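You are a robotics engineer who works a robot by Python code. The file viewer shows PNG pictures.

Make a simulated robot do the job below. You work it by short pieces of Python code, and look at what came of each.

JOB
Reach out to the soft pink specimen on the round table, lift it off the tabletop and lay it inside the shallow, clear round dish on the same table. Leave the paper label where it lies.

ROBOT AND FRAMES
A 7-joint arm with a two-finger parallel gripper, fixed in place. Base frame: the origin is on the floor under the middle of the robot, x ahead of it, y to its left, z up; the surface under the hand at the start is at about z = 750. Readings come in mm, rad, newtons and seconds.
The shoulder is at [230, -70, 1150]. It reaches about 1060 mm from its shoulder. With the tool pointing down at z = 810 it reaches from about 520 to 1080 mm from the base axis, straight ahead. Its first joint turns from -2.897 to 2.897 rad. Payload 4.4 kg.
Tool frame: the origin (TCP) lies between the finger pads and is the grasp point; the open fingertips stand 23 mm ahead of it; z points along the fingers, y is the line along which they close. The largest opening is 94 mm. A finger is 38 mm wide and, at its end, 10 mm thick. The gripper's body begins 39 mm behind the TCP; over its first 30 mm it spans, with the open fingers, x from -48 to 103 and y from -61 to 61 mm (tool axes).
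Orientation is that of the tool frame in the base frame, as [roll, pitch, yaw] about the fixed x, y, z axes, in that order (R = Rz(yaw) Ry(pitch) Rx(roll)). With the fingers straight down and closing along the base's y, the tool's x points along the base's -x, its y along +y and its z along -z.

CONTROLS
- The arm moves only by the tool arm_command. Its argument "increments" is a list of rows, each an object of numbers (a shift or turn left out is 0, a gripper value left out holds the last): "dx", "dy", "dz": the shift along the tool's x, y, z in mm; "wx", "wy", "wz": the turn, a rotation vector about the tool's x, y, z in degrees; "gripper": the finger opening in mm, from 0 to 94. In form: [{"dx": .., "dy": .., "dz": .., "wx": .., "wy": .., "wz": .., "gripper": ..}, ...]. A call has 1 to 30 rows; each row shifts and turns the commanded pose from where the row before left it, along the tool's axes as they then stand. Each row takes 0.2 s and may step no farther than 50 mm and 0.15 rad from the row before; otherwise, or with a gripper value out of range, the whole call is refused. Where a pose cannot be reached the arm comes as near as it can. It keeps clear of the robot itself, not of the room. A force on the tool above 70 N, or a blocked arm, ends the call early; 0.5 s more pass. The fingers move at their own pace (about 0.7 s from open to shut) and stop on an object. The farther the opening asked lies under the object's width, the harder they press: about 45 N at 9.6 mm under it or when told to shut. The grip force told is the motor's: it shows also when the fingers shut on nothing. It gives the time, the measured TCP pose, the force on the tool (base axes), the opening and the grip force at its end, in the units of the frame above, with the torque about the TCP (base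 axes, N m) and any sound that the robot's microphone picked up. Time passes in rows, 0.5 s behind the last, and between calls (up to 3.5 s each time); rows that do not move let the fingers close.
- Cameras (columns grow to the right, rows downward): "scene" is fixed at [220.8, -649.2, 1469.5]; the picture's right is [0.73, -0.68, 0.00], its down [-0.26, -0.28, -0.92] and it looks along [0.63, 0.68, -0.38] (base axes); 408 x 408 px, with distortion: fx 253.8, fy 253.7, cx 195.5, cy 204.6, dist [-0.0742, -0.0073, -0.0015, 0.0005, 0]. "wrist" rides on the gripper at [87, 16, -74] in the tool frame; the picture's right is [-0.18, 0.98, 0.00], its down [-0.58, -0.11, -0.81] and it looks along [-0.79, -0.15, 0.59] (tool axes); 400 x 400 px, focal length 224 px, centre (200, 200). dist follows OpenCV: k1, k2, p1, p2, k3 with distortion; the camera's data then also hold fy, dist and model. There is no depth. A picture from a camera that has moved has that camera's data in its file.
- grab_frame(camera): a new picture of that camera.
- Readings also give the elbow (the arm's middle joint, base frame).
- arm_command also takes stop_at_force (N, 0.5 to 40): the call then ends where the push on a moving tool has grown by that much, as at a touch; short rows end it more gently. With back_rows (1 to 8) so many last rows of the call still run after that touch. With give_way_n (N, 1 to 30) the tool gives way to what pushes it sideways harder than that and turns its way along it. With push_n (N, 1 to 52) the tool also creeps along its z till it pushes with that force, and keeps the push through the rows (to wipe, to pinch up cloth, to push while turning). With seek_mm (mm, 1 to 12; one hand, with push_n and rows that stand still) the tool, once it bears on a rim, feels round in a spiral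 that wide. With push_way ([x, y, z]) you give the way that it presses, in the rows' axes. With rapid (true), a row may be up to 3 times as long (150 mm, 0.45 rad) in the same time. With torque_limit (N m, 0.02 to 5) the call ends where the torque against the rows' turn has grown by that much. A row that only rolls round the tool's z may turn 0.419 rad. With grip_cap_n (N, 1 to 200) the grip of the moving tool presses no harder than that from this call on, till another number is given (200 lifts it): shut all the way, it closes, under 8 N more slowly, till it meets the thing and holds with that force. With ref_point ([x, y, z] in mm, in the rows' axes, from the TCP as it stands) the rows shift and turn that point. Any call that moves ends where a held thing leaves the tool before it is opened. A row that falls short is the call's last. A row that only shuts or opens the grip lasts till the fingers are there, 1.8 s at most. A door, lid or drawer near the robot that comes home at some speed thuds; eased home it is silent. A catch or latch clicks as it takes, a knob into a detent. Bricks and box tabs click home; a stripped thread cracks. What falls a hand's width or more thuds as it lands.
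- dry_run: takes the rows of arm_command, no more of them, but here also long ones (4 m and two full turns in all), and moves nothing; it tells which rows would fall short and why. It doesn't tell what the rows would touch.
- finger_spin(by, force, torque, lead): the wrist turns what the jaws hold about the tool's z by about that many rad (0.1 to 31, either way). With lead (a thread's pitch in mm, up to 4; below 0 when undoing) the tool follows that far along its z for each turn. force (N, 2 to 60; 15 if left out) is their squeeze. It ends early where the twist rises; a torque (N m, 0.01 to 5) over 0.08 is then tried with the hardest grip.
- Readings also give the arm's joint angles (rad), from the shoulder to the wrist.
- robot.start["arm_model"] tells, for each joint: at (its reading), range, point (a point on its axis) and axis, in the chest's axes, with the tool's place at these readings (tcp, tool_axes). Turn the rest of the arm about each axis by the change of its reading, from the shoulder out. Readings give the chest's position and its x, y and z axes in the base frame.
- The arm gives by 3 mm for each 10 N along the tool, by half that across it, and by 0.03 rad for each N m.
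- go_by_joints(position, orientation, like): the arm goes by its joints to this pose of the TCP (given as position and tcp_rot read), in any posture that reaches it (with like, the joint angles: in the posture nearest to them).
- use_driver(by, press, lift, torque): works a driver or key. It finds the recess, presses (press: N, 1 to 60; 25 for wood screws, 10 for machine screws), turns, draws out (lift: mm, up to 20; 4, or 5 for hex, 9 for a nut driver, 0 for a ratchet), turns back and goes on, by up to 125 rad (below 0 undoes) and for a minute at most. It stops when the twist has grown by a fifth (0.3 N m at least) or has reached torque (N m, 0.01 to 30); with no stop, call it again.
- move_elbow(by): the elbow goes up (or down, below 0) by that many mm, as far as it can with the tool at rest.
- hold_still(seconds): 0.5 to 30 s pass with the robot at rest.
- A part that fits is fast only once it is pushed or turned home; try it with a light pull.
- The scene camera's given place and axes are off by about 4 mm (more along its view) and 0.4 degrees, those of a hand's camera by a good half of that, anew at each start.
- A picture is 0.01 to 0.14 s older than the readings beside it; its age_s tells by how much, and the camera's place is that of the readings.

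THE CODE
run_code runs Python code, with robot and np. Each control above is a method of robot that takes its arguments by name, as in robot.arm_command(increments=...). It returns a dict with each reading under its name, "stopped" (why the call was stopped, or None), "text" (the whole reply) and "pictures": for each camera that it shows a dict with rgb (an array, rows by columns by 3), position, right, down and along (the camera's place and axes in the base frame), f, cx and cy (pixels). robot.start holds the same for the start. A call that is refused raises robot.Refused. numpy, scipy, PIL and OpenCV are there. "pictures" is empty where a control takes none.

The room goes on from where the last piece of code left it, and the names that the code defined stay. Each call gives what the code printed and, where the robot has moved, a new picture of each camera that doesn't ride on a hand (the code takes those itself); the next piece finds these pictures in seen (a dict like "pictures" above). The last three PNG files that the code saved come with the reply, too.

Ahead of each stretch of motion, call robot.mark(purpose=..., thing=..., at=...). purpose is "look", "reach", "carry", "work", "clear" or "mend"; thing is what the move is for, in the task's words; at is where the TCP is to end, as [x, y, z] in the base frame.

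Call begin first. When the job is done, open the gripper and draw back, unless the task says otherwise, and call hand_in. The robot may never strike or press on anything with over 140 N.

Request:
begin()

```text
The code runs in /workdir/runs/start0.
time: 0.0
position: [614.9, 163.8, 1008.3]
tcp_rot: [-3.139, -0.001, -3.141]
force: [-0.8, 0.1, 0.0]
ft_torque: [0.01, 0.01, 0.04]
gripper_width: 94.0
finger_force: 0.1
joint angles: [-0.541, 0.461, 0.005, 2.269, -0.007, 0.41, 0.553]
elbow: [438.5, 57.8, 1549.2]
chest position: [232.0, 0.2, 1149.6]
chest axes: [[1.0, -0.0002, -0.0012], [0.0002, 1.0, -0.0002], [0.0012, 0.0002, 1.0]]
at 0 s; pictures: scene
```

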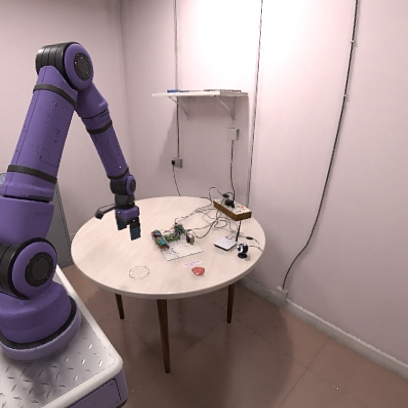

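```python
from PIL import Image
import cv2, json
print({k:v for k,v in robot.start.items() if k not in('pictures','text')})
s=robot.grab_frame(camera='scene')['pictures']['scene']
w=robot.grab_frame(camera='wrist')['pictures']['wrist']
print({k:v for k,v in s.items() if k!='rgb'})
print({k:v for k,v in w.items() if k!='rgb'})
def crop(p,box,sc,name):
    im=Image.fromarray(p['rgb'] if isinstance(p,dict) else p).crop(box)
    im.resize((im.width*sc,im.height*sc),Image.BICUBIC).save(name)
crop(s,(60,180,280,320),5,'s.png')
crop(w,(0,0,400,400),2,'w.png')
```

```text
{'stopped': None, 'time': 0.0, 'position': [614.9, 163.8, 1008.3], 'tcp_rot': [-3.139, -0.001, -3.141], 'force': [-0.8, 0.1, 0.0], 'ft_torque': [0.01, 0.01, 0.04], 'gripper_width': 94.0, 'finger_force': 0.1, 'joint angles': [-0.541, 0.461, 0.005, 2.269, -0.007, 0.41, 0.553], 'elbow': [438.5, 57.8, 1549.2], 'chest position': [232.0, 0.2, 1149.6], 'chest axes': [[1.0, -0.0002, -0.0012], [0.0002, 1.0, -0.0002], [0.0012, 0.0002, 1.0]], 'arm_model': {'at': [-0.54158, 0.46094, 0.00611, 2.26963, -0.00716, 0.41033, 0.55362], 'range': [[-2.86234, 2.86234], [-1.46608, 2.05949], [-2.56563, 2.56563], [0.03491, 2.56563], [-2.86234, 2.86234], [-2.00713, 2.00713], [-3.00197, 3.00197]], 'point': [[-1.2, -70.2, -159.4], [-1.4, -70.2, 0.6], [51.7, -38.1, 126.0], [207.8, 56.2, 400.0], [285.8, 103.9, 295.5], [381.7, 163.0, 37.8], [381.8, 163.1, -32.2]], 'axis': [[0.0012, 0.0002, -1.0], [-0.5154, 0.8569, -0.0005], [0.3801, 0.2291, 0.8961], [-0.5201, 0.8541, 0.0022], [0.3411, 0.2101, -0.9162], [-0.5256, 0.8507, -0.0006], [0.002, 0.0005, -1.0]], 'slides': [False, False, False, False, False, False, False], 'tcp': [382.0, 163.1, -139.2], 'tool_axes': [[-1.0, 0.0002, -0.002], [0.0002, 1.0, 0.0005], [0.002, 0.0005, -1.0]]}}
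{'position': array([ 220.8, -649.2, 1469.5]), 'right': array([ 0.7324, -0.6809,  0.    ]), 'down': array([-0.2595, -0.2791, -0.9245]), 'along': array([ 0.6295,  0.6771, -0.3811]), 'f': 253.8, 'cx': 195.5, 'cy': 204.6, 'fy': 253.7, 'dist': array([-0.0742, -0.0073, -0.0015,  0.0005,  0.    ]), 'model': 'radial', 'age_s': 0.119}
{'position': array([ 527.2,  179.8, 1082.4]), 'right': array([0.1838, 0.9829, 0.0019]), 'down': array([ 0.5812, -0.1101,  0.8063]), 'along': array([ 0.7928, -0.147 , -0.5915]), 'f': 224.0, 'cx': 200.0, 'cy': 200.0, 'age_s': 0.114}
at 0 s; pictures: s.png, w.png
```

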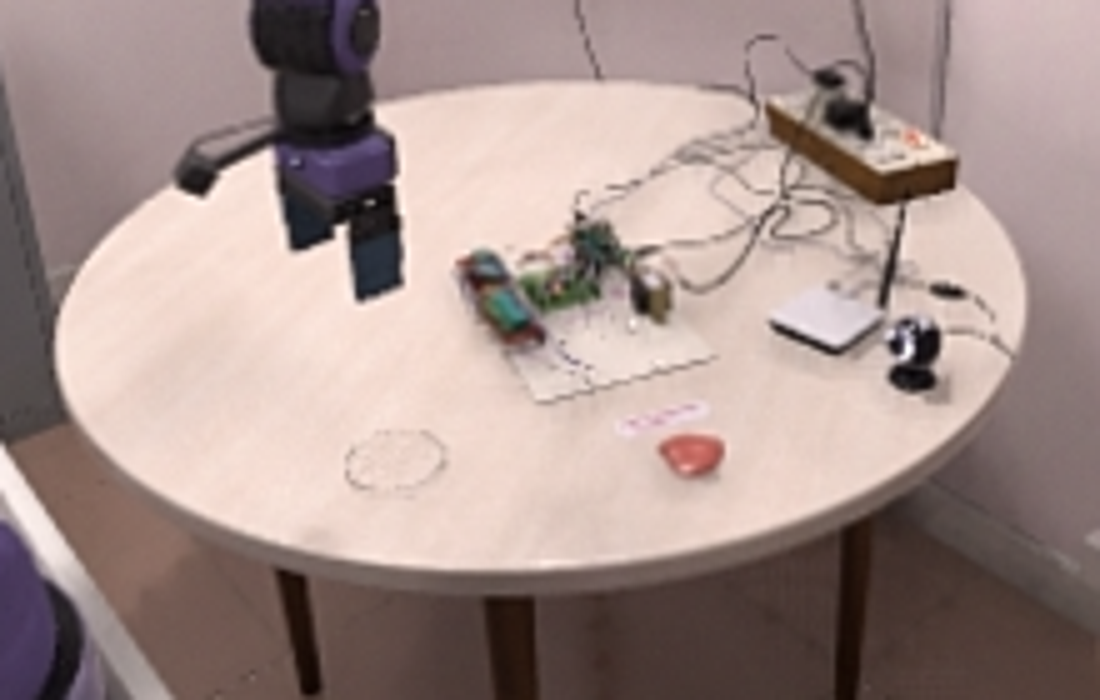

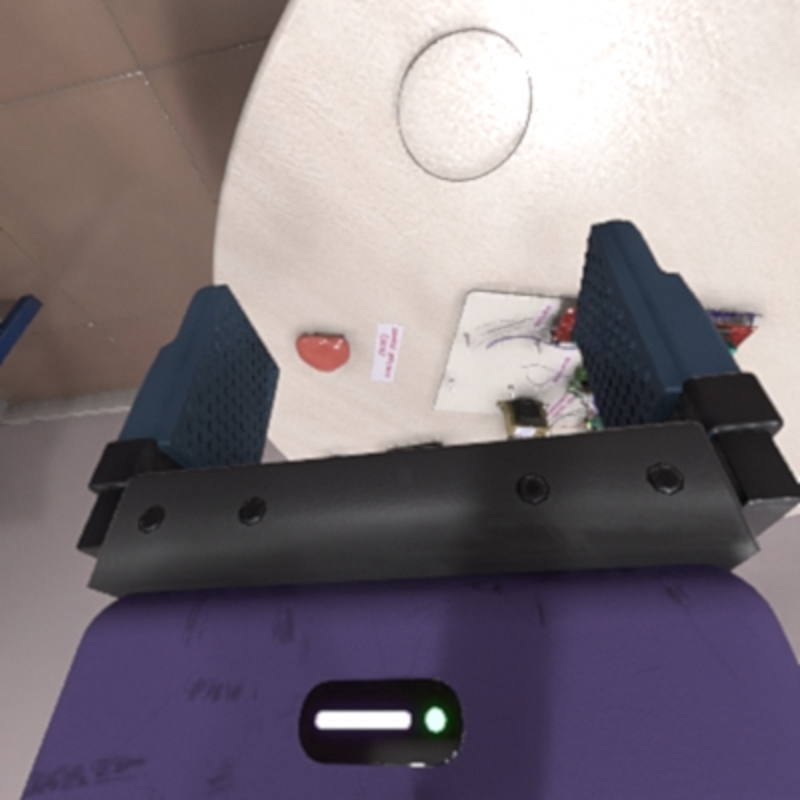

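```python
def ray(p,u,v):
    if 'dist' in p:
        K=np.array([[p['f'],0,p['cx']],[0,p.get('fy',p['f']),p['cy']],[0,0,1.]])
        x,y=cv2.undistortPoints(np.array([[[u,v]]],float),K,np.array(p['dist'],float))[0,0]
    else:
        x,y=(u-p['cx'])/p['f'],(v-p['cy'])/p['f']
    d=np.array(p['right'])*x+np.array(p['down'])*y+np.array(p['along'])
    return np.array(p['position'],float),d/np.linalg.norm(d)
def onz(p,u,v,z):
    o,d=ray(p,u,v); return o+d*(z-o[2])/d[2]
def tri(rays):
    A=np.zeros((3,3));b=np.zeros(3)
    for o,d in rays:
        M=np.eye(3)-np.outer(d,d);A+=M;b+=M@o
    X=np.linalg.solve(A,b)
    return X,[np.linalg.norm(np.cross(X-o,d)) for o,d in rays]
def proj(p,X):
    X=np.atleast_2d(X)-np.array(p['position'])
    x=X@np.array(p['right']);y=X@np.array(p['down']);z=X@np.array(p['along'])
    x=x/z;y=y/z
    if 'dist' in p:
        k1,k2,p1,p2,k3=p['dist'];r2=x*x+y*y;k=1+k1*r2+k2*r2**2+k3*r2**3
        x,y=x*k+2*p1*x*y+p2*(r2+2*x*x),y*k+p1*(r2+2*y*y)+2*p2*x*y
    return np.stack([p['f']*x+p['cx'],p.get('fy',p['f'])*y+p['cy']],-1)
def avg(cam,n=8):
    ps=[robot.grab_frame(camera=cam)['pictures'][cam] for _ in range(n)]
    p=dict(ps[0]);p['rgb']=np.mean([q['rgb'].astype(float) for q in ps],0).round().astype(np.uint8);return p
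s0=avg('scene');w0=avg('wrist')
crop(s0,(120,245,220,295),10,'s.png')
crop(w0,(135,145,215,205),12,'w.png')
crop(w0,(185,0,285,100),9,'w2.png')
print(tri([ray(s0,198.2,270.5),ray(w0,161,175)]))
print(tri([ray(s0,138.7,271.8),ray(w0,232,52)]))
print(tri([ray(s0,192,263.3),ray(w0,193.3,175.7)]))
```

```text
(array([867.58714402,  31.90018547, 755.37027498]), [np.float64(4.617795703598939), np.float64(4.617795703598894)])
(array([656.31608442, 197.49891303, 764.64707273]), [np.float64(5.8207977181182), np.float64(5.82079771811813)])
(array([890.09359893,  98.48605687, 748.74753379]), [np.float64(4.812038431712426), np.float64(4.812038431712507)])
at 0 s; pictures: s.png, w.png, w2.png
```

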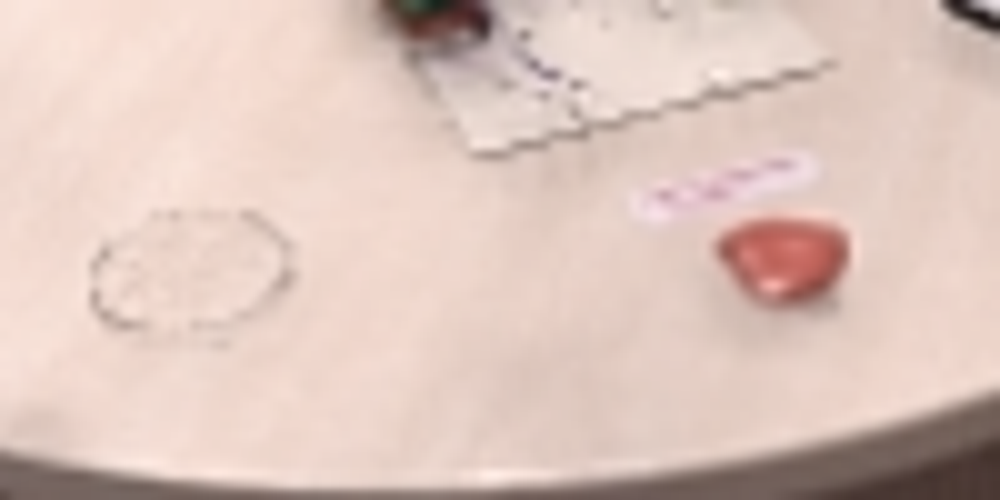

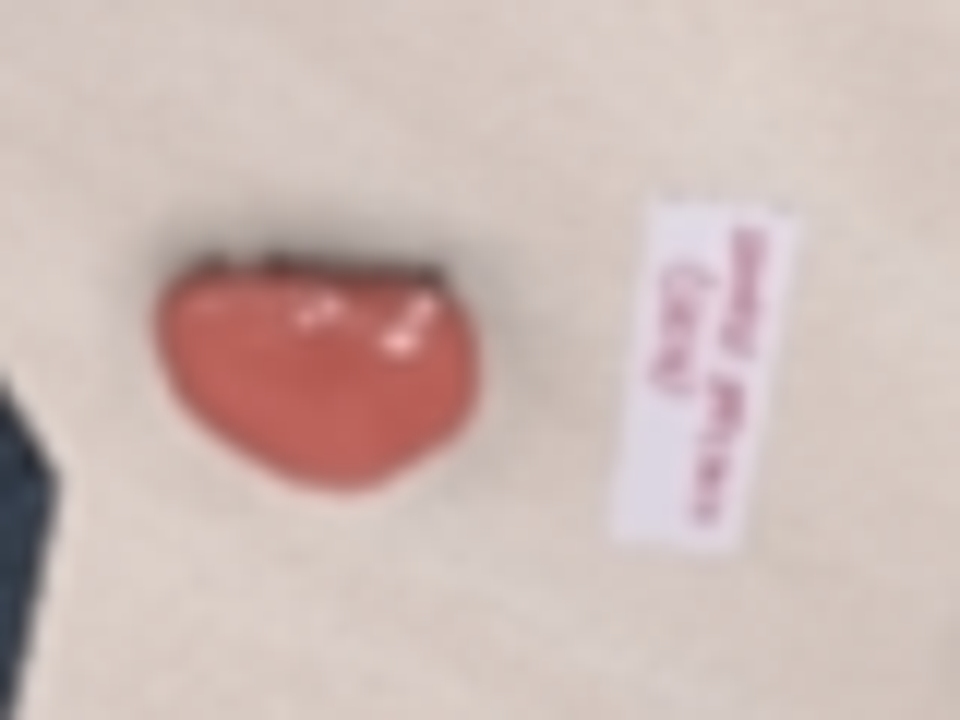

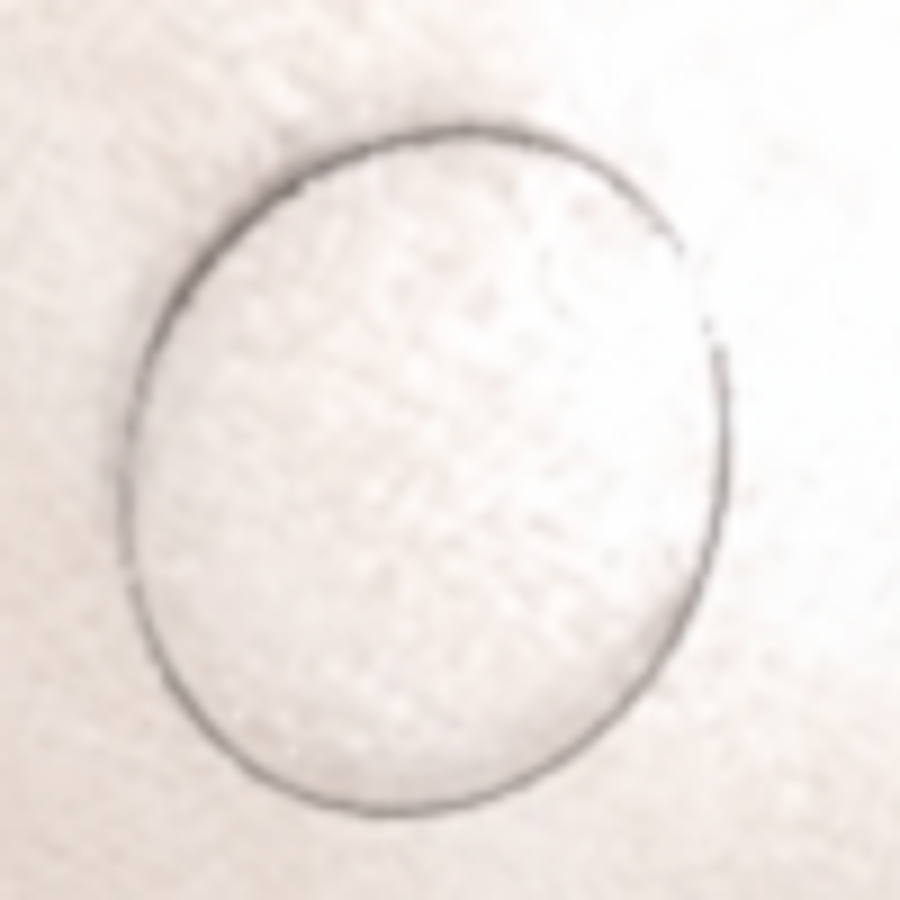

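```python
def top(p,xr,yr,z,sc,name=None):
    xs=np.arange(xr[1],xr[0],-1/sc);ys=np.arange(yr[1],yr[0],-1/sc)
    X,Y=np.meshgrid(xs,ys,indexing='ij')
    uv=proj(p,np.stack([X.ravel(),Y.ravel(),np.full(X.size,z)],-1)).reshape(X.shape+(2,)).astype(np.float32)-0.5
    im=cv2.remap(p['rgb'],uv[...,0],uv[...,1],cv2.INTER_CUBIC)
    for x in range(int(np.ceil(xr[0]/20)*20),xr[1],20):
        r=int((xr[1]-x)*sc);cv2.line(im,(0,r),(im.shape[1],r),(120,160,255),1);cv2.putText(im,str(x),(0,r-2),0,.4,(0,0,0))
    for y in range(int(np.ceil(yr[0]/20)*20),yr[1],20):
        c=int((yr[1]-y)*sc);cv2.line(im,(c,0),(c,im.shape[0]),(120,160,255),1);cv2.putText(im,str(y),(c+2,12),0,.4,(0,0,0))
    if name: Image.fromarray(im).save(name)
    return im
a=top(w0,(800,960),(-30,130),758,4);b=top(s0,(800,960),(-30,130),758,4)
Image.fromarray(np.hstack([a,b])).save('a.png')
a=top(w0,(580,740),(120,280),760,4);b=top(s0,(580,740),(120,280),760,4)
Image.fromarray(np.hstack([a,b])).save('b.png')
a=top(w0,(500,1200),(-200,400),750,1);b=top(s0,(500,1200),(-200,400),750,1)
Image.fromarray(np.hstack([a,b])).save('c.png')
```

```text
at 0 s; pictures: a.png, b.png, c.png
```

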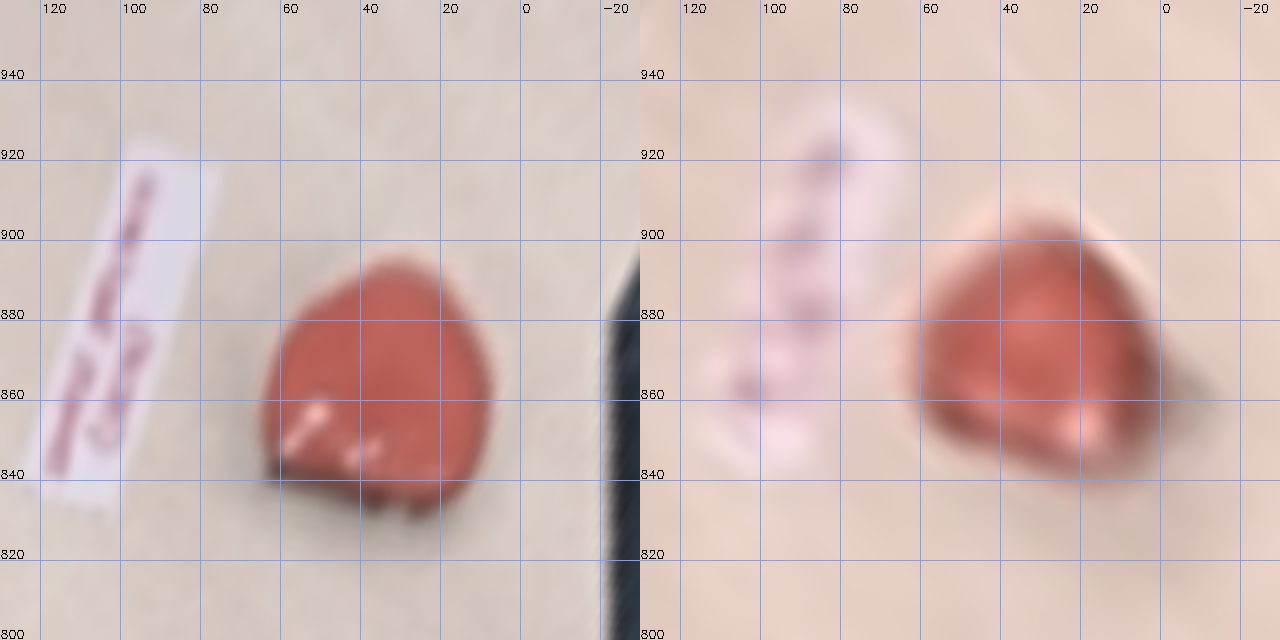

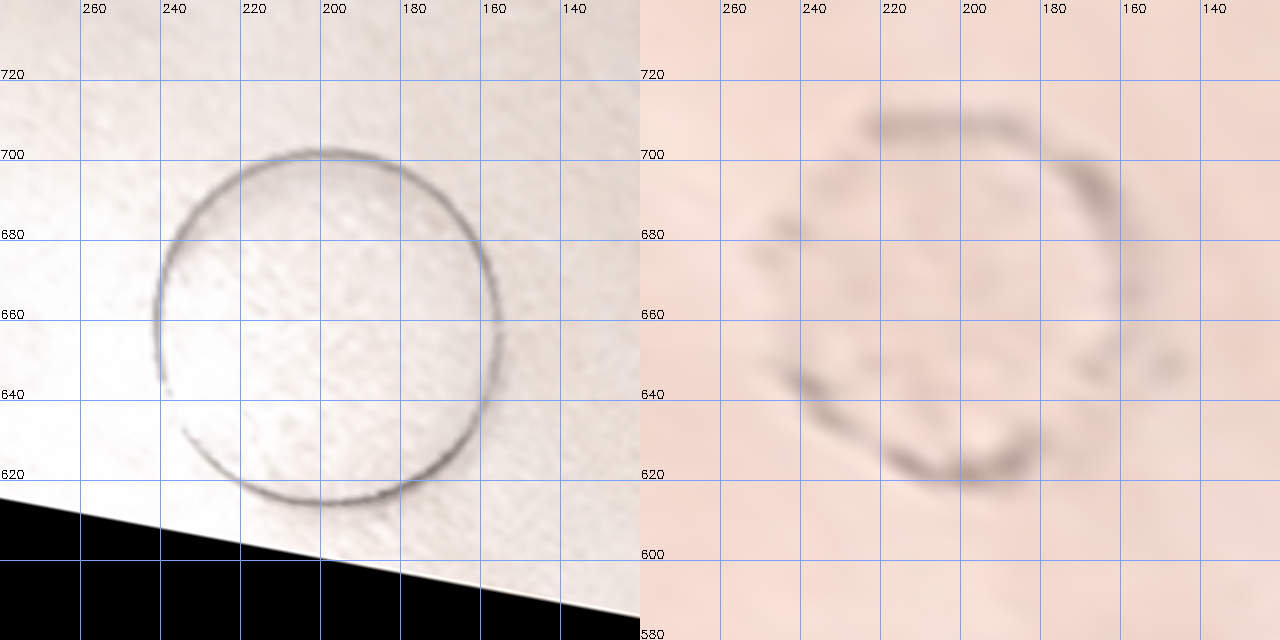

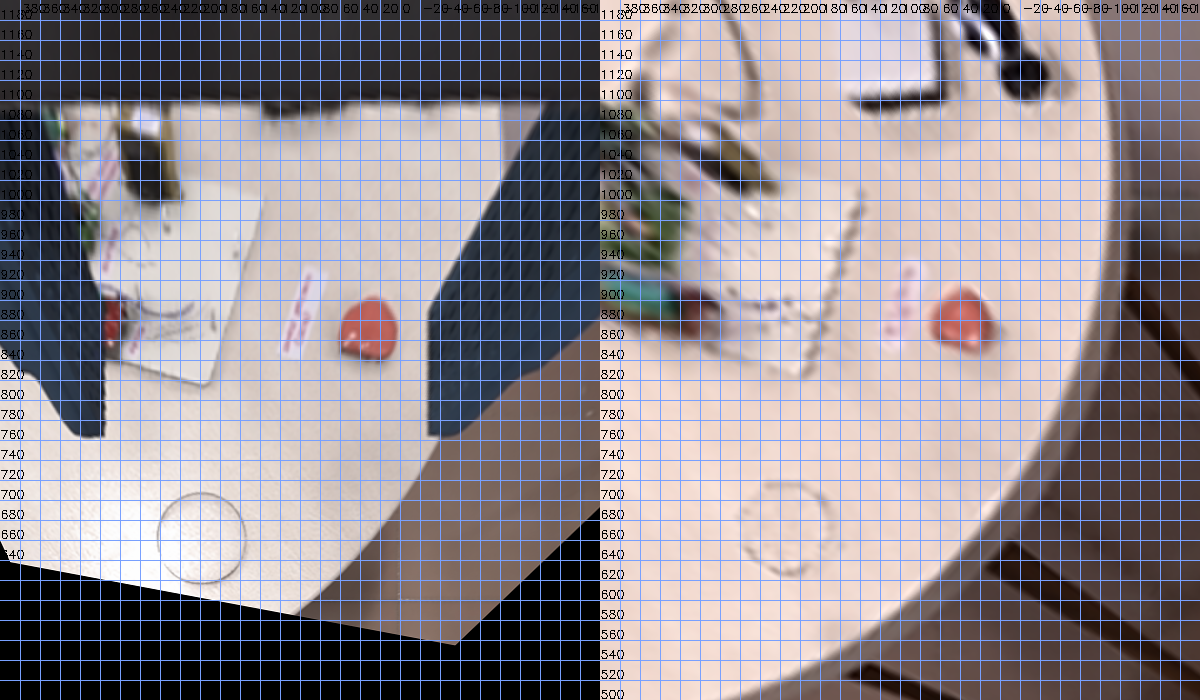

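```python
from scipy.spatial.transform import Rotation as Rot, Slerp
cur=robot.start
def pose(r): return np.array(r['position'],float),Rot.from_euler('xyz',r['tcp_rot'])
def Rdown(yaw): return Rot.from_euler('z',yaw,degrees=True)*Rot.from_matrix(np.diag([-1.,1,-1]))
cmdP,cmdR=pose(cur)
def rows_from(Ps,Rs,gs=None,P0=None,R0=None):
    P=cmdP if P0 is None else P0;R=cmdR if R0 is None else R0;out=[]
    for i,(p,r) in enumerate(zip(Ps,Rs)):
        d=R.inv().apply(p-P);wv=(R.inv()*r).as_rotvec(degrees=True)
        row=dict(dx=float(d[0]),dy=float(d[1]),dz=float(d[2]),wx=float(wv[0]),wy=float(wv[1]),wz=float(wv[2]))
        if gs is not None and gs[i] is not None: row['gripper']=float(gs[i])
        out.append(row);P,R=p,r
    return out
def bez(C,t):
    C=[np.array(c,float) for c in C]
    while len(C)>1: C=[a*(1-t)+b*t for a,b in zip(C[:-1],C[1:])]
    return C[0]
def plan(ctrl,R1,n,g=None):
    C=[cmdP]+list(ctrl)
    ts=np.linspace(0,1,400);pts=np.array([bez(C,t) for t in ts]);L=np.r_[0,np.cumsum(np.linalg.norm(np.diff(pts,axis=0),axis=1))]
    u=np.arange(1,n+1)/n;sv=3*u**2-2*u**3
    Ps=[bez(C,np.interp(x*L[-1],L,ts)) for x in sv]
    sl=Slerp([0,1],Rot.concatenate([cmdR,R1]));Rs=[sl(min(1,x)) for x in sv]
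    return rows_from(Ps,Rs,[g]*n),Ps[-1],Rs[-1]
def go(ctrl,R1,n,g=None,**kw):
    global cmdP,cmdR,cur
    rows,P,R=plan(ctrl,R1,n,g)
    cur=robot.arm_command(increments=rows,**kw)
    if cur['stopped']: cmdP,cmdR=pose(cur)
    else: cmdP,cmdR=P,R
    print(cur['text']);return cur
tgt=[858,36,840]
ctrl=[[800,60,960],tgt]
rows,_,_=plan(ctrl,Rdown(-10),12,80)
d=robot.dry_run(increments=rows);print(d['text'])
```

```text
every row is in reach
at 0 s; pictures: scene
```

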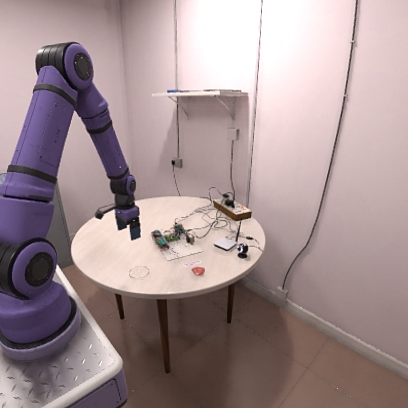

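```python
robot.mark(purpose='reach',thing='soft pink specimen',at=tgt)
go(ctrl,Rdown(-10),12,80)
w1=avg('wrist');s1=avg('scene')
crop(w1,(0,0,400,400),2,'w.png')
a=top(w1,(800,960),(-30,130),758,4);b=top(w0,(800,960),(-30,130),758,4)
Image.fromarray(np.hstack([a,b])).save('a.png')
crop(s1,(150,200,250,300),8,'s.png')
```

```text
time: 3.6
position: [854.7, 36.8, 841.0]
tcp_rot: [3.142, -0.003, 2.971]
force: [-1.0, -0.3, 0.2]
ft_torque: [0.01, -0.02, -0.03]
gripper_width: 80.1
finger_force: 0.0
joint angles: [-0.173, 0.988, -0.007, 1.695, 0.016, 0.461, 0.326]
elbow: [636.1, -0.8, 1371.5]
joints allow a turn about the tool's z of: [3.491, -4.189]
chest position: [232.4, 0.1, 1149.5]
chest axes: [[1.0, 0.0, -0.0016], [0.0, 1.0, 0.0], [0.0016, 0.0, 1.0]]
at 4 s; pictures: scene, w.png, a.png, s.png
```

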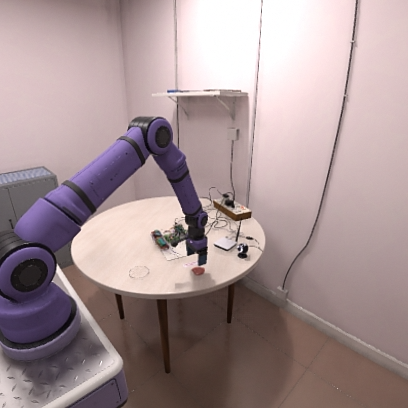

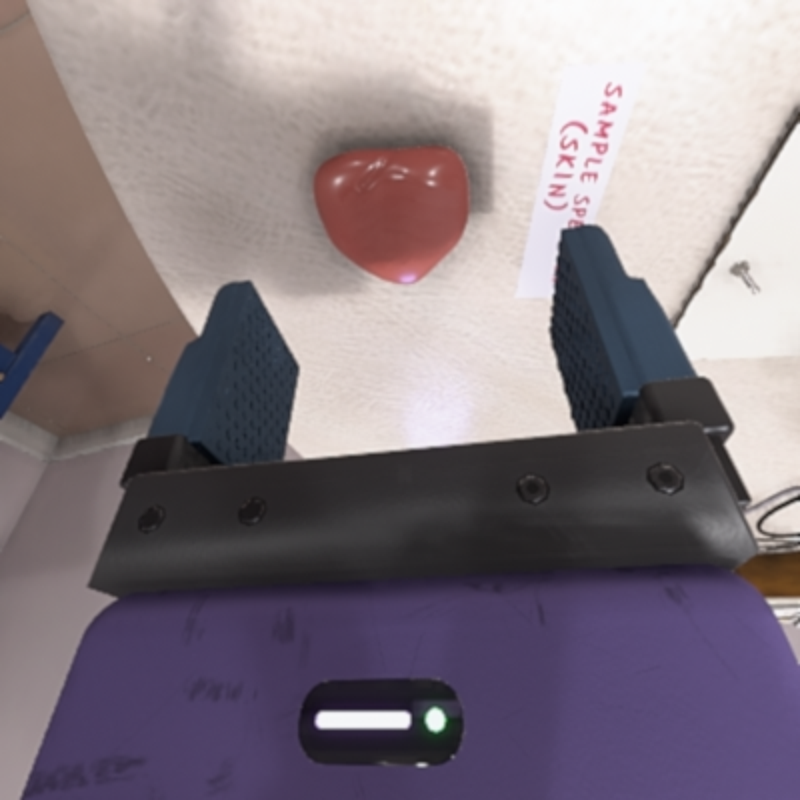

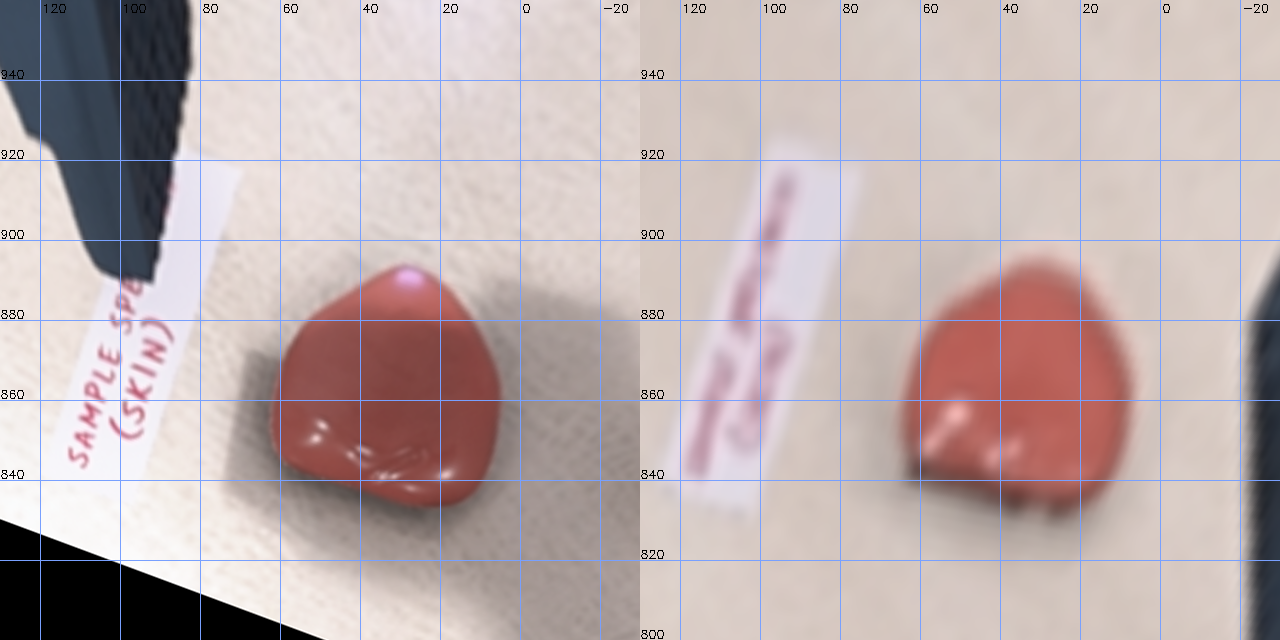

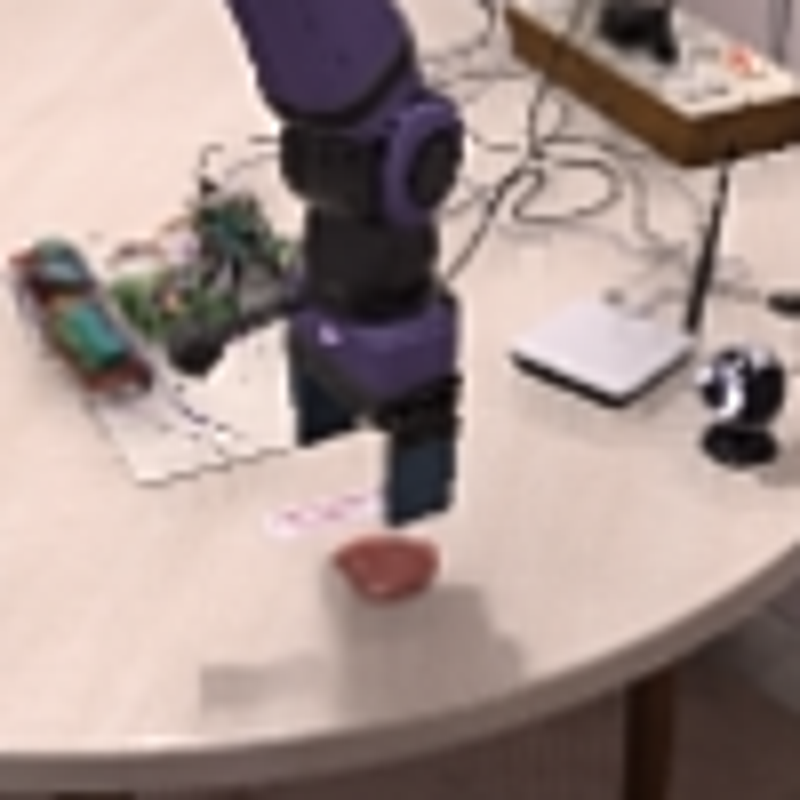

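```python
g=robot.grab_frame(camera='wrist');print(g['text'])
print({k:v for k,v in w1.items() if k!='rgb'})
def warp(p,xr,yr,z,sc):
    xs=np.arange(xr[1],xr[0],-1/sc);ys=np.arange(yr[1],yr[0],-1/sc)
    X,Y=np.meshgrid(xs,ys,indexing='ij')
    uv=proj(p,np.stack([X.ravel(),Y.ravel(),np.full(X.size,z)],-1)).reshape(X.shape+(2,)).astype(np.float32)-0.5
    return cv2.remap(p['rgb'],uv[...,0],uv[...,1],cv2.INTER_CUBIC).astype(np.float32),X,Y
for z in (744,747,750,753,756):
    a,_,_=warp(w1,(838,884),(84,120),z,4);b,_,_=warp(w0,(826,896),(72,132),z,4)
    f=lambda im,s:cv2.GaussianBlur(im[...,0]-im[...,1],(0,0),s)
    m=cv2.matchTemplate(f(b,2),f(a,7),cv2.TM_CCOEFF_NORMED);i=np.unravel_index(m.argmax(),m.shape)
    print(z,m.max(),12-i[0]/4,12-i[1]/4)
for z in (755,758,761,764):
  for nm,p in (('w0',w0),('w1',w1)):
    a,X,Y=warp(p,(820,910),(-10,72),z,4)
    m=(a[...,0]/(a[...,1]+1)>1.35).astype(np.uint8)
    c=max(cv2.findContours(m,cv2.RETR_EXTERNAL,cv2.CHAIN_APPROX_NONE)[0],key=cv2.contourArea)
    m=cv2.fillPoly(np.zeros_like(m),[cv2.convexHull(c)],1)>0
    P=np.stack([X[m],Y[m]],-1)
    print(z,nm,P.mean(0).round(1),cv2.minEnclosingCircle(P.astype(np.float32)),[ (t,round(np.ptp(P@[np.cos(np.radians(t)),np.sin(np.radians(t))]),1)) for t in range(0,180,10)] if nm=='w1' and z==761 else '')
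crop(w1,(140,50,260,160),8,'w.png')
```

```text
taken
{'position': array([772.1,  68.2, 916.1]), 'right': array([ 3.492e-01,  9.370e-01, -9.000e-04]), 'down': array([ 0.5571, -0.2068,  0.8043]), 'along': array([ 0.7535, -0.2813, -0.5943]), 'f': 224.0, 'cx': 200.0, 'cy': 200.0, 'age_s': 0.106}
744 0.945492 4.5 -0.75
747 0.9440552 3.25 0.5
750 0.9442926 1.5 2.0
753 0.94685715 0.0 3.25
756 0.94705504 -1.5 4.75
755 w0 [864.8  33.6] ((865.1331176757812, 33.724246978759766), 32.27323532104492) 
755 w1 [863.1  31.8] ((862.6218872070312, 31.658470153808594), 32.450164794921875) 
758 w0 [861.7  34.9] ((861.9784545898438, 35.15813446044922), 31.972566604614258) 
758 w1 [861.4  32.5] ((860.9561767578125, 32.33659744262695), 31.879581451416016) 
761 w0 [858.6  36.3] ((858.9225463867188, 36.521175384521484), 31.704082489013672) 
761 w1 [859.7  33.1] ((859.2764282226562, 33.030540466308594), 31.289566040039062) [(0, np.float64(58.5)), (10, np.float64(59.6)), (20, np.float64(59.6)), (30, np.float64(58.5)), (40, np.float64(58.6)), (50, np.float64(58.4)), (60, np.float64(57.5)), (70, np.float64(56.6)), (80, np.float64(55.7)), (90, np.float64(56.2)), (100, np.float64(57.5)), (110, np.float64(57.7)), (120, np.float64(58.0)), (130, np.float64(58.4)), (140, np.float64(58.4)), (150, np.float64(57.8)), (160, np.float64(56.3)), (170, np.float64(56.9))]
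764 w0 [855.5  37.6] ((855.8269653320312, 37.71563720703125), 31.347076416015625) 
764 w1 [858.   33.8] ((857.6251831054688, 33.635780334472656), 30.68302345275879)
at 4 s; pictures: w.png
```

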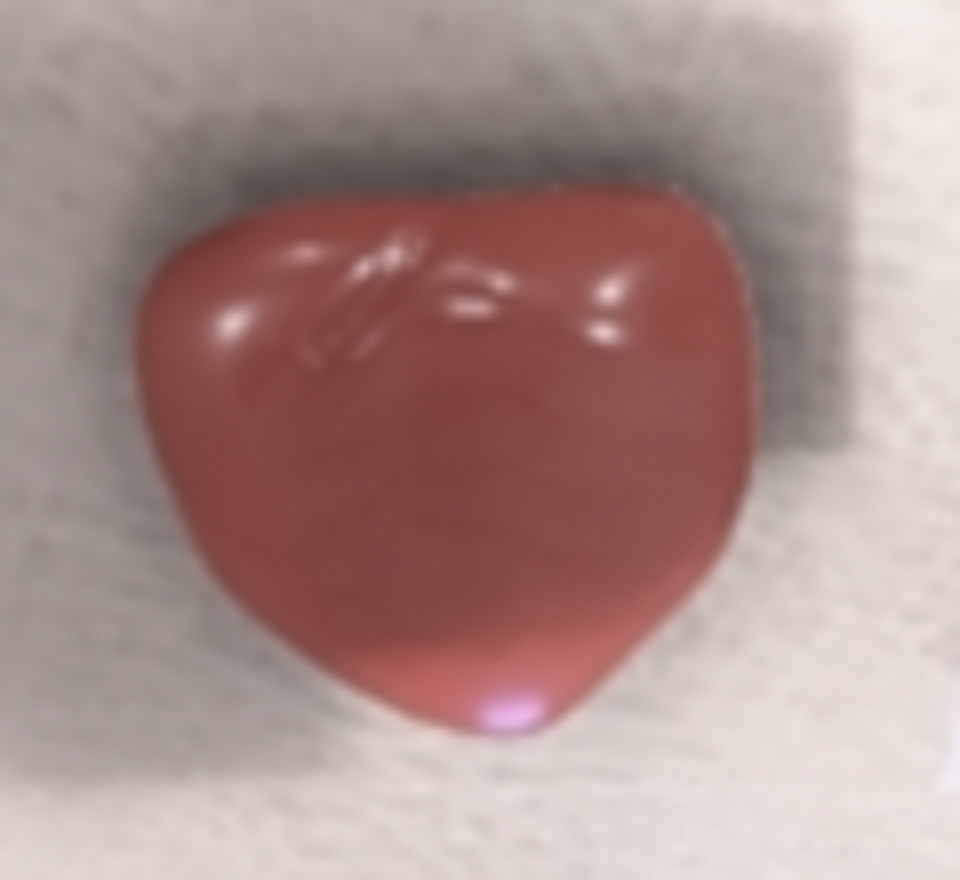

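```python
P1,R1=pose(cur)
def toolwarp(p,P,R,z,sc=6,xr=(-40,40),yr=(-70,70)):
    xs=np.arange(xr[1],xr[0],-1/sc);ys=np.arange(yr[0],yr[1],1/sc)
    X,Y=np.meshgrid(xs,ys,indexing='ij')
    W=R.apply(np.stack([X.ravel(),Y.ravel(),np.full(X.size,z)],-1))+P
    uv=proj(p,W).reshape(X.shape+(2,)).astype(np.float32)-0.5
    im=cv2.remap(p['rgb'],uv[...,0],uv[...,1],cv2.INTER_CUBIC)
    im=(255*(im/255.)**0.6).astype(np.uint8)
    for x in range(xr[0],xr[1],10):
        r=int((xr[1]-x)*sc);cv2.line(im,(0,r),(im.shape[1],r),(255,200,0),1);cv2.putText(im,str(x),(0,r-2),0,.4,(0,0,0))
    for y in range(yr[0],yr[1],10):
        c=int((y-yr[0])*sc);cv2.line(im,(c,0),(c,im.shape[0]),(255,200,0),1);cv2.putText(im,str(y),(c+2,12),0,.4,(0,0,0))
    return im
Image.fromarray(toolwarp(w1,P1,R1,23,8)).save('a.png')
im=(255*(w1['rgb']/255.)**0.55).astype(np.uint8)
crop(im,(60,100,380,250),4,'w.png')
# dish, contrast stretched
im=w0['rgb'][0:105,185:285].astype(float).mean(-1)
im=np.clip((im-190)/(255-190),0,1)*255
crop(im.astype(np.uint8),(0,0,100,105),9,'b.png')
from scipy.ndimage import map_coordinates
from scipy.optimize import least_squares
def rimpts(p,c,z,r0,dr=6,angs=range(0,360,5),th=12):
    gim=p['rgb'].astype(float).mean(-1);out=[]
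    for t in angs:
        rs=np.arange(r0-dr,r0+dr,.1);W=np.stack([c[0]+rs*np.cos(np.radians(t)),c[1]+rs*np.sin(np.radians(t)),np.full(len(rs),z)],-1)
        uv=proj(p,W);v=map_coordinates(gim,[uv[:,1]-.5,uv[:,0]-.5],order=3)
        i=v.argmin()
        if 5<i<len(rs)-5 and min(v[:i].max(),v[i:].max())-v[i]>th: out.append(uv[i])
    return np.array(out)
rp0=rimpts(w0,(658,198),760,43.5)
for z in (752,756,760,764,768):
    Q=np.array([onz(w0,u,v,z)[:2] for u,v in rp0])
    f=least_squares(lambda q:np.linalg.norm(Q-q[:2],axis=1)-q[2],[658,198,43]);print(z,f.x.round(1),f.fun.std().round(2),len(Q))
print(f.fun.round(1))
```

```text
752 [660.9 198.8  44.5] 0.49 69
756 [659.3 198.6  44. ] 0.49 69
760 [657.7 198.4  43.5] 0.48 69
764 [656.1 198.1  42.9] 0.47 69
768 [654.4 197.9  42.4] 0.47 69
[ 0.3  0.7  0.6  0.5  0.4  0.4  0.4  0.3  0.5  0.1  0.2  0.  -0.4 -0.2
 -0.3 -0.4 -0.8 -0.7 -0.9 -0.9 -0.8 -0.9  0.1  0.   0.1  0.2  0.4  0.3
  0.3  0.2  0.3  0.2 -0.1  0.1  0.1  0.3  0.4  0.3  0.3  0.3  0.4  0.5
  0.7  0.4  0.3 -0.1  0.  -0.1 -0.3 -0.3 -0.6 -0.9 -0.7 -0.7 -0.7 -0.7
 -0.7 -0.6 -0.4 -0.4 -0.2  0.1  0.1  0.2  0.5  0.1  0.6  0.6  0.7]
at 4 s; pictures: a.png, w.png, b.png
```

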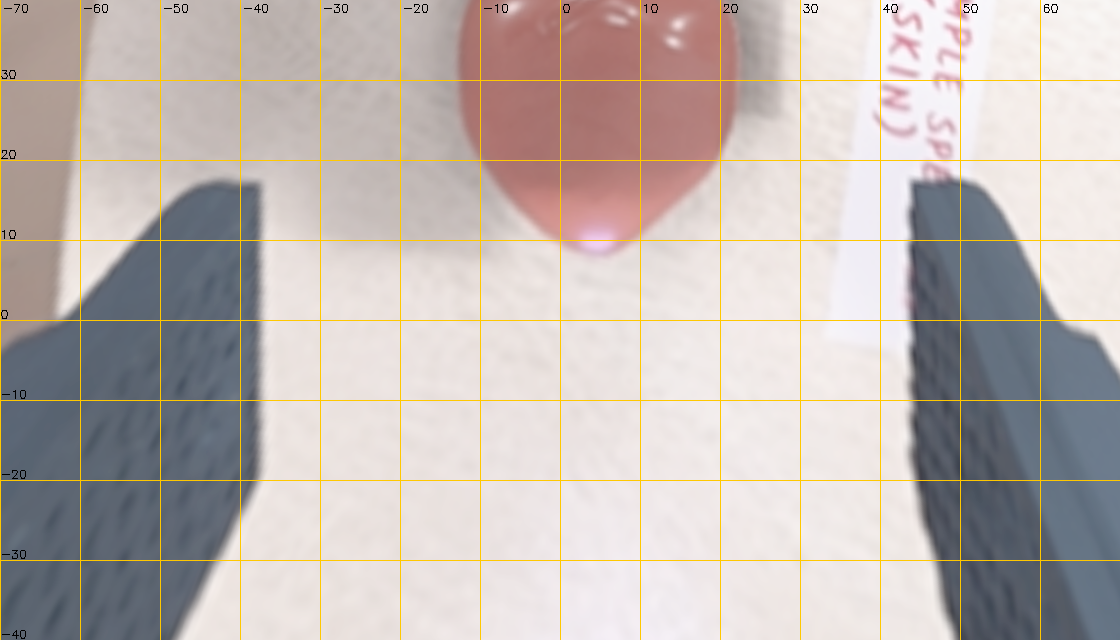

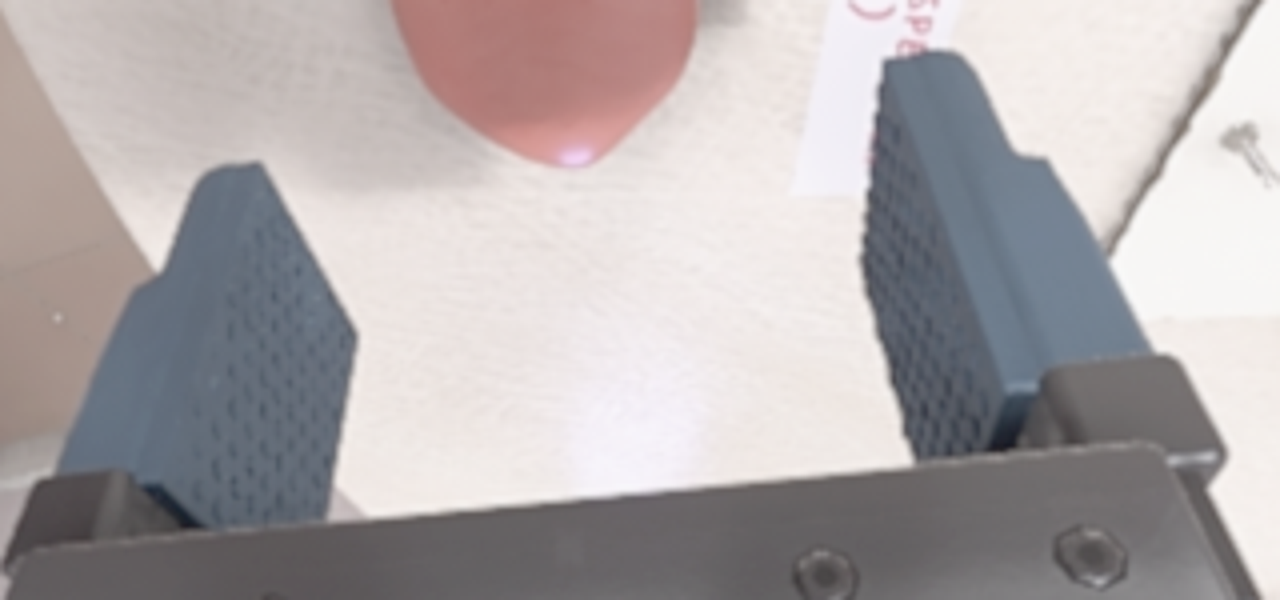

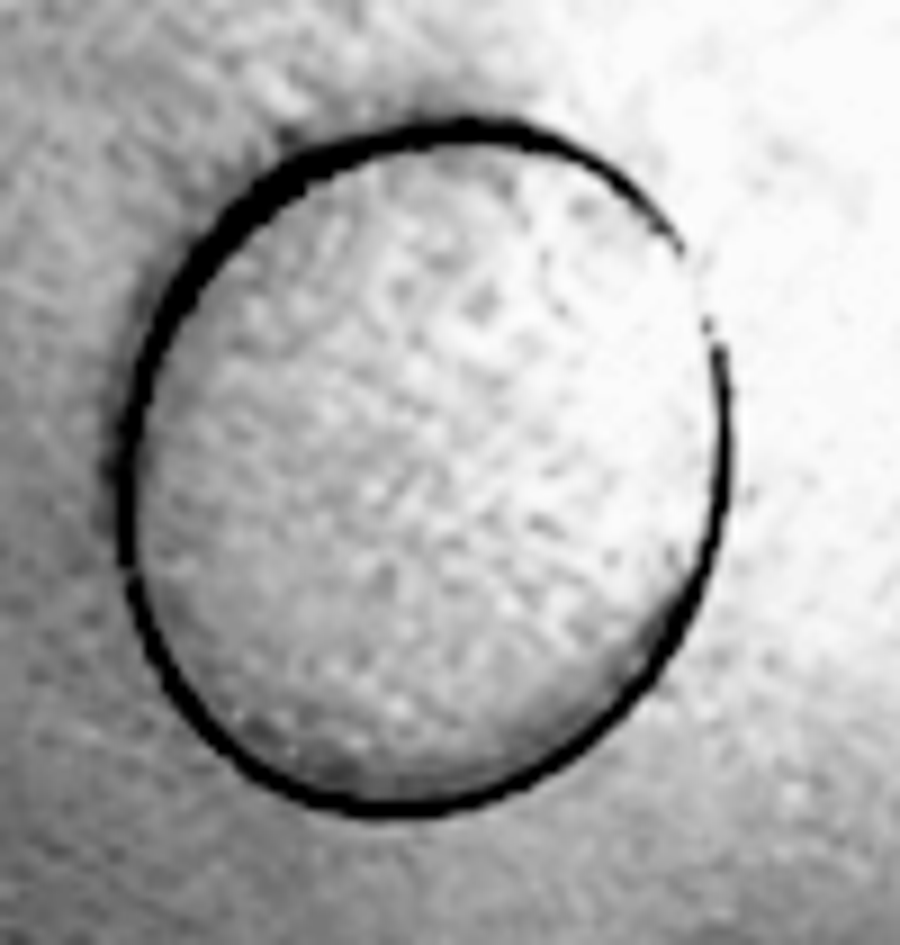

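```python
P0,R0=pose(robot.start)
def edgepts(p,P,R,wd):
    gim=p['rgb'].astype(float).mean(-1);out=[]
    for sg in(-1,1):
        for x in np.arange(-14,15,4.):
            ys=sg*wd/2+3.2+sg*np.arange(-3,3,.05)
            uv=proj(p,R.apply(np.stack([np.full(len(ys),x),ys,np.full(len(ys),23)],-1))+P)
            v=map_coordinates(gim,[uv[:,1]-.5,uv[:,0]-.5],order=1)
            if v[:15].mean()-v[-15:].mean()>90:
                i=np.argmax(v<(v[:15].mean()+v[-15:].mean())/2);out.append((1,sg*wd/2,*uv[i]))
        for dy in (2,3,4,5):
            xs=np.arange(22,14,-.05)
            uv=proj(p,R.apply(np.stack([xs,np.full(len(xs),sg*(wd/2+dy)+3.2),np.full(len(xs),23)],-1))+P)
            v=map_coordinates(gim,[uv[:,1]-.5,uv[:,0]-.5],order=1)
            if v[:15].mean()-v[-15:].mean()>90:
                i=np.argmax(v<(v[:15].mean()+v[-15:].mean())/2);out.append((0,19,*uv[i]))
    return out
E0=edgepts(w0,P0,R0,94);E1=edgepts(w1,P1,R1,80.1);print(len(E0),len(E1))
a=top(w1,(780,1060),(-100,240),750,2);b=top(w0,(780,1060),(-100,240),750,2)
Image.fromarray(np.hstack([a,b])).save('a.png')
def match(pa,pb,c,z,h=12,ch=None,sa=5,sb=1.5):
    a,_,_=warp(pa,(c[0]-h,c[0]+h),(c[1]-h,c[1]+h),z,4);b,_,_=warp(pb,(c[0]-h-8,c[0]+h+8),(c[1]-h-8,c[1]+h+8),z,4)
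    ch=np.array(ch if ch is not None else [1,1,1],np.float32)
    m=cv2.matchTemplate(cv2.GaussianBlur(b@ch,(0,0),sb),cv2.GaussianBlur(a@ch,(0,0),sa),cv2.TM_CCOEFF_NORMED);i=np.unravel_index(m.argmax(),m.shape)
    d=np.array([8-i[0]/4,8-i[1]/4]);print(c,round(float(m.max()),2),d)
    return proj(pa,[c[0],c[1],z])[0],proj(pb,[c[0]+d[0],c[1]+d[1],z])[0]
M=[match(w1,w0,(862,104),750,20,[1,-1,0]),match(w1,w0,(924,72),750,9,[-1,0,1])]
def corr(p,R,q):
    p=dict(p);D=Rot.from_rotvec(R.apply(np.radians(q[3:6])))
    p['position']=np.array(p['position'])+R.apply(q[:3])
    for k in('right','down','along'):p[k]=D.apply(p[k])
    return p
def res(q):
    a,b=corr(w1,R1,q),corr(w0,R0,q);r=list(q[:3]/2.2)+list(q[3:6]/.25)+[(q[6]-750)/3]
    for p,P,R,E in((a,P1,R1,E1),(b,P0,R0,E0)):
        for ax,val,u,v in E:
            o,d=ray(p,u,v);o=R.inv().apply(o-P);d=R.inv().apply(d);X=o+d*(23-o[2])/d[2];r.append((X[ax]-val)/(1.2 if ax else 2))
    for ua,ub in M: r+=list((onz(a,*ua,q[6])-onz(b,*ub,q[6]))[:2]/1.)
    return np.array(r)
f=least_squares(res,[0,0,0,0,0,0,750.]);q=f.x;print(q.round(2),np.sqrt(np.diag(np.linalg.inv(f.jac.T@f.jac))).round(2),f.fun.round(1))
for z in (753,756,759,762):
  for nm,p in (('w0',corr(w0,R0,q)),('w1',corr(w1,R1,q))):
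    a,X,Y=warp(p,(820,910),(-10,70),z,4)
    m=(a[...,0]/(a[...,1]+1)>1.35).astype(np.uint8)
    c=max(cv2.findContours(m,cv2.RETR_EXTERNAL,cv2.CHAIN_APPROX_NONE)[0],key=cv2.contourArea)
    m=cv2.fillPoly(np.zeros_like(m),[cv2.convexHull(c)],1)>0
    P=np.stack([X[m],Y[m],np.full(m.sum(),z)],-1);T=R1.inv().apply(P-P1)
    print(z,nm,P.mean(0).round(1),T.min(0).round(1),T.max(0).round(1))
```

```text
18 23
(862, 104) 0.89 [1.5 2. ]
(924, 72) 0.97 [2.25 1.75]
[ 1.9000e-01 -2.4300e+00  3.4000e-01  7.0000e-02  2.3000e-01  3.1000e-01
  7.4893e+02] [0.68 0.47 0.53 0.21 0.14 0.16 2.02] [ 0.1 -1.1  0.2  0.3  0.9  1.3 -0.4 -0.1 -0.1 -0.1 -0.  -0.  -0.  -0.
  0.1 -0.2 -0.3 -0.2 -0.1  0.4  0.4  0.4  0.5  0.2  0.2  0.4  0.3 -0.2
 -0.3 -0.  -0.1 -0.1 -0.  -0.1  0.   0.   0.   0.1  0.4 -0.3 -0.3 -0.4
 -0.4 -0.4  0.2  0.2  0.3  0.3  0.  -0.4 -0.5 -0.3]
753 w0 [863.   28.7 753. ] [-42.2 -34.5  87.9] [18.  22.  88.1]
753 w1 [862.3  28.5 753. ] [-41.3 -35.5  87.9] [18.3 22.9 88.1]
756 w0 [859.9  30.  756. ] [-38.8 -33.5  84.9] [21.  22.6 85.1]
756 w1 [860.6  29.2 756. ] [-38.9 -34.6  84.9] [19.5 22.7 85.1]
759 w0 [856.9  31.4 759. ] [-35.1 -32.4  81.9] [24.  23.2 82.1]
759 w1 [858.9  29.9 759. ] [-36.4 -33.7  81.9] [20.9 22.5 82.1]
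762 w0 [853.8  32.7 762. ] [-31.6 -31.4  78.9] [27.  23.7 79.1]
762 w1 [857.3  30.6 762. ] [-34.1 -32.7  78.9] [22.1 22.4 79.1]
at 4 s; pictures: a.png
```

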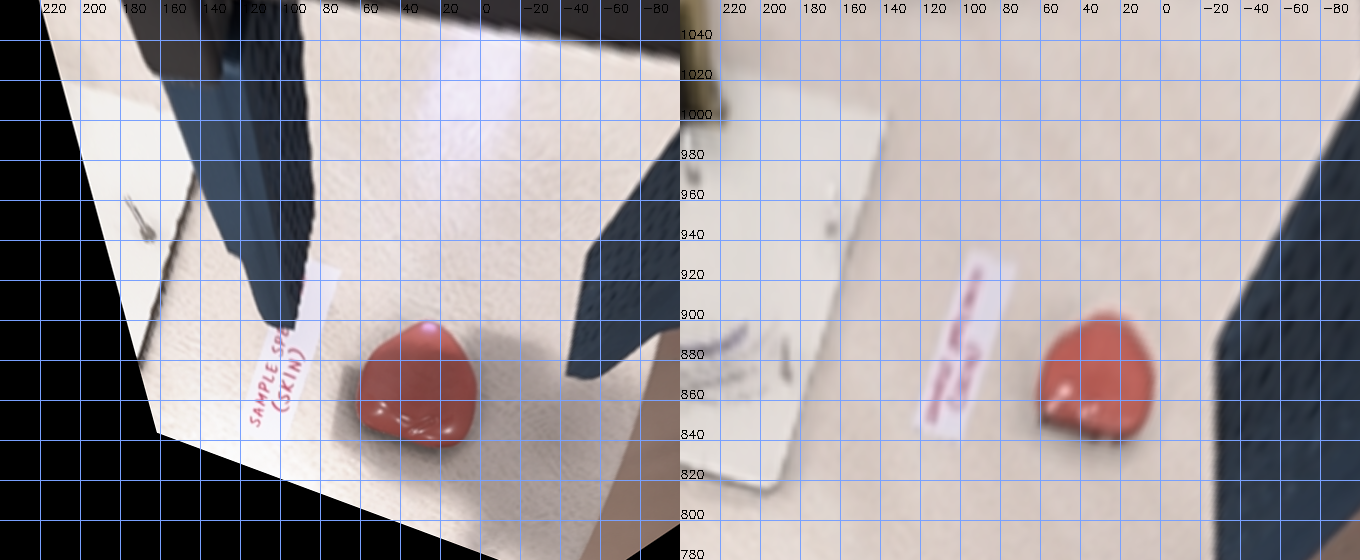

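```python
cmdP,cmdR=pose(cur)
robot.mark(purpose='reach',thing='soft pink specimen',at=[860.5,29.5,774.5])
go([[860.5,29.5,820],[860.5,29.5,782]],Rdown(-10),6,72)
w2=avg('wrist',4);P2,R2=pose(cur)
crop(w2,(0,0,400,400),2,'w.png')
Image.fromarray(toolwarp(corr(w2,R2,q),P2,R2,P2[2]-756,8,xr=(-50,50))).save('a.png')
def sil(p,z,P,R,xr=(820,910),yr=(-10,70)):
    a,X,Y=warp(p,xr,yr,z,4)
    m=(a[...,0]/(a[...,1]+1)>1.35).astype(np.uint8)
    c=max(cv2.findContours(m,cv2.RETR_EXTERNAL,cv2.CHAIN_APPROX_NONE)[0],key=cv2.contourArea)
    m=cv2.fillPoly(np.zeros_like(m),[cv2.convexHull(c)],1)>0
    W=np.stack([X[m],Y[m],np.full(m.sum(),z)],-1);T=R.inv().apply(W-P)
    return W.mean(0).round(1),T.min(0).round(1),T.max(0).round(1)
for z in (753,756,759,762):
    print(z,'w1',sil(corr(w1,R1,q),z,P2,R2));print(z,'w2',sil(corr(w2,R2,q),z,P2,R2))
```

```text
time: 5.2
position: [863.0, 28.8, 782.6]
tcp_rot: [3.14, -0.001, 2.963]
force: [-0.2, 0.2, -0.1]
ft_torque: [0.0, -0.02, -0.04]
gripper_width: 72.0
finger_force: 0.1
joint angles: [-0.159, 1.103, -0.007, 1.627, 0.017, 0.41, 0.318]
elbow: [658.5, -0.2, 1321.6]
joints allow a turn about the tool's z of: [3.491, -4.189]
chest position: [232.5, -0.0, 1149.5]
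chest axes: [[1.0, 0.0, -0.0016], [0.0, 1.0, 0.0001], [0.0016, -0.0001, 1.0]]
753 w1 (array([862.3,  28.5, 753. ]), array([-31.5, -29.2,  29.5]), array([28. , 29.2, 29.7]))
753 w2 (array([862.4,  28.3, 753. ]), array([-30.8, -29.6,  29.5]), array([27.5, 29.1, 29.7]))
756 w1 (array([860.6,  29.2, 756. ]), array([-29.1, -28.2,  26.6]), array([29.2, 29. , 26.7]))
756 w2 (array([860. ,  29.1, 756. ]), array([-27.4, -28.4,  26.6]), array([29.2, 28.7, 26.7]))
759 w1 (array([858.9,  29.9, 759. ]), array([-26.7, -27.4,  23.6]), array([30.5, 28.9, 23.7]))
759 w2 (array([857.6,  30. , 759. ]), array([-24. , -27.1,  23.6]), array([31. , 28.3, 23.7]))
762 w1 (array([857.3,  30.6, 762. ]), array([-24.3, -26.4,  20.6]), array([31.8, 28.7, 20.7]))
762 w2 (array([855.2,  30.9, 762. ]), array([-20.6, -25.8,  20.6]), array([32.8, 27.9, 20.7]))
at 5 s; pictures: scene, w.png, a.png
```

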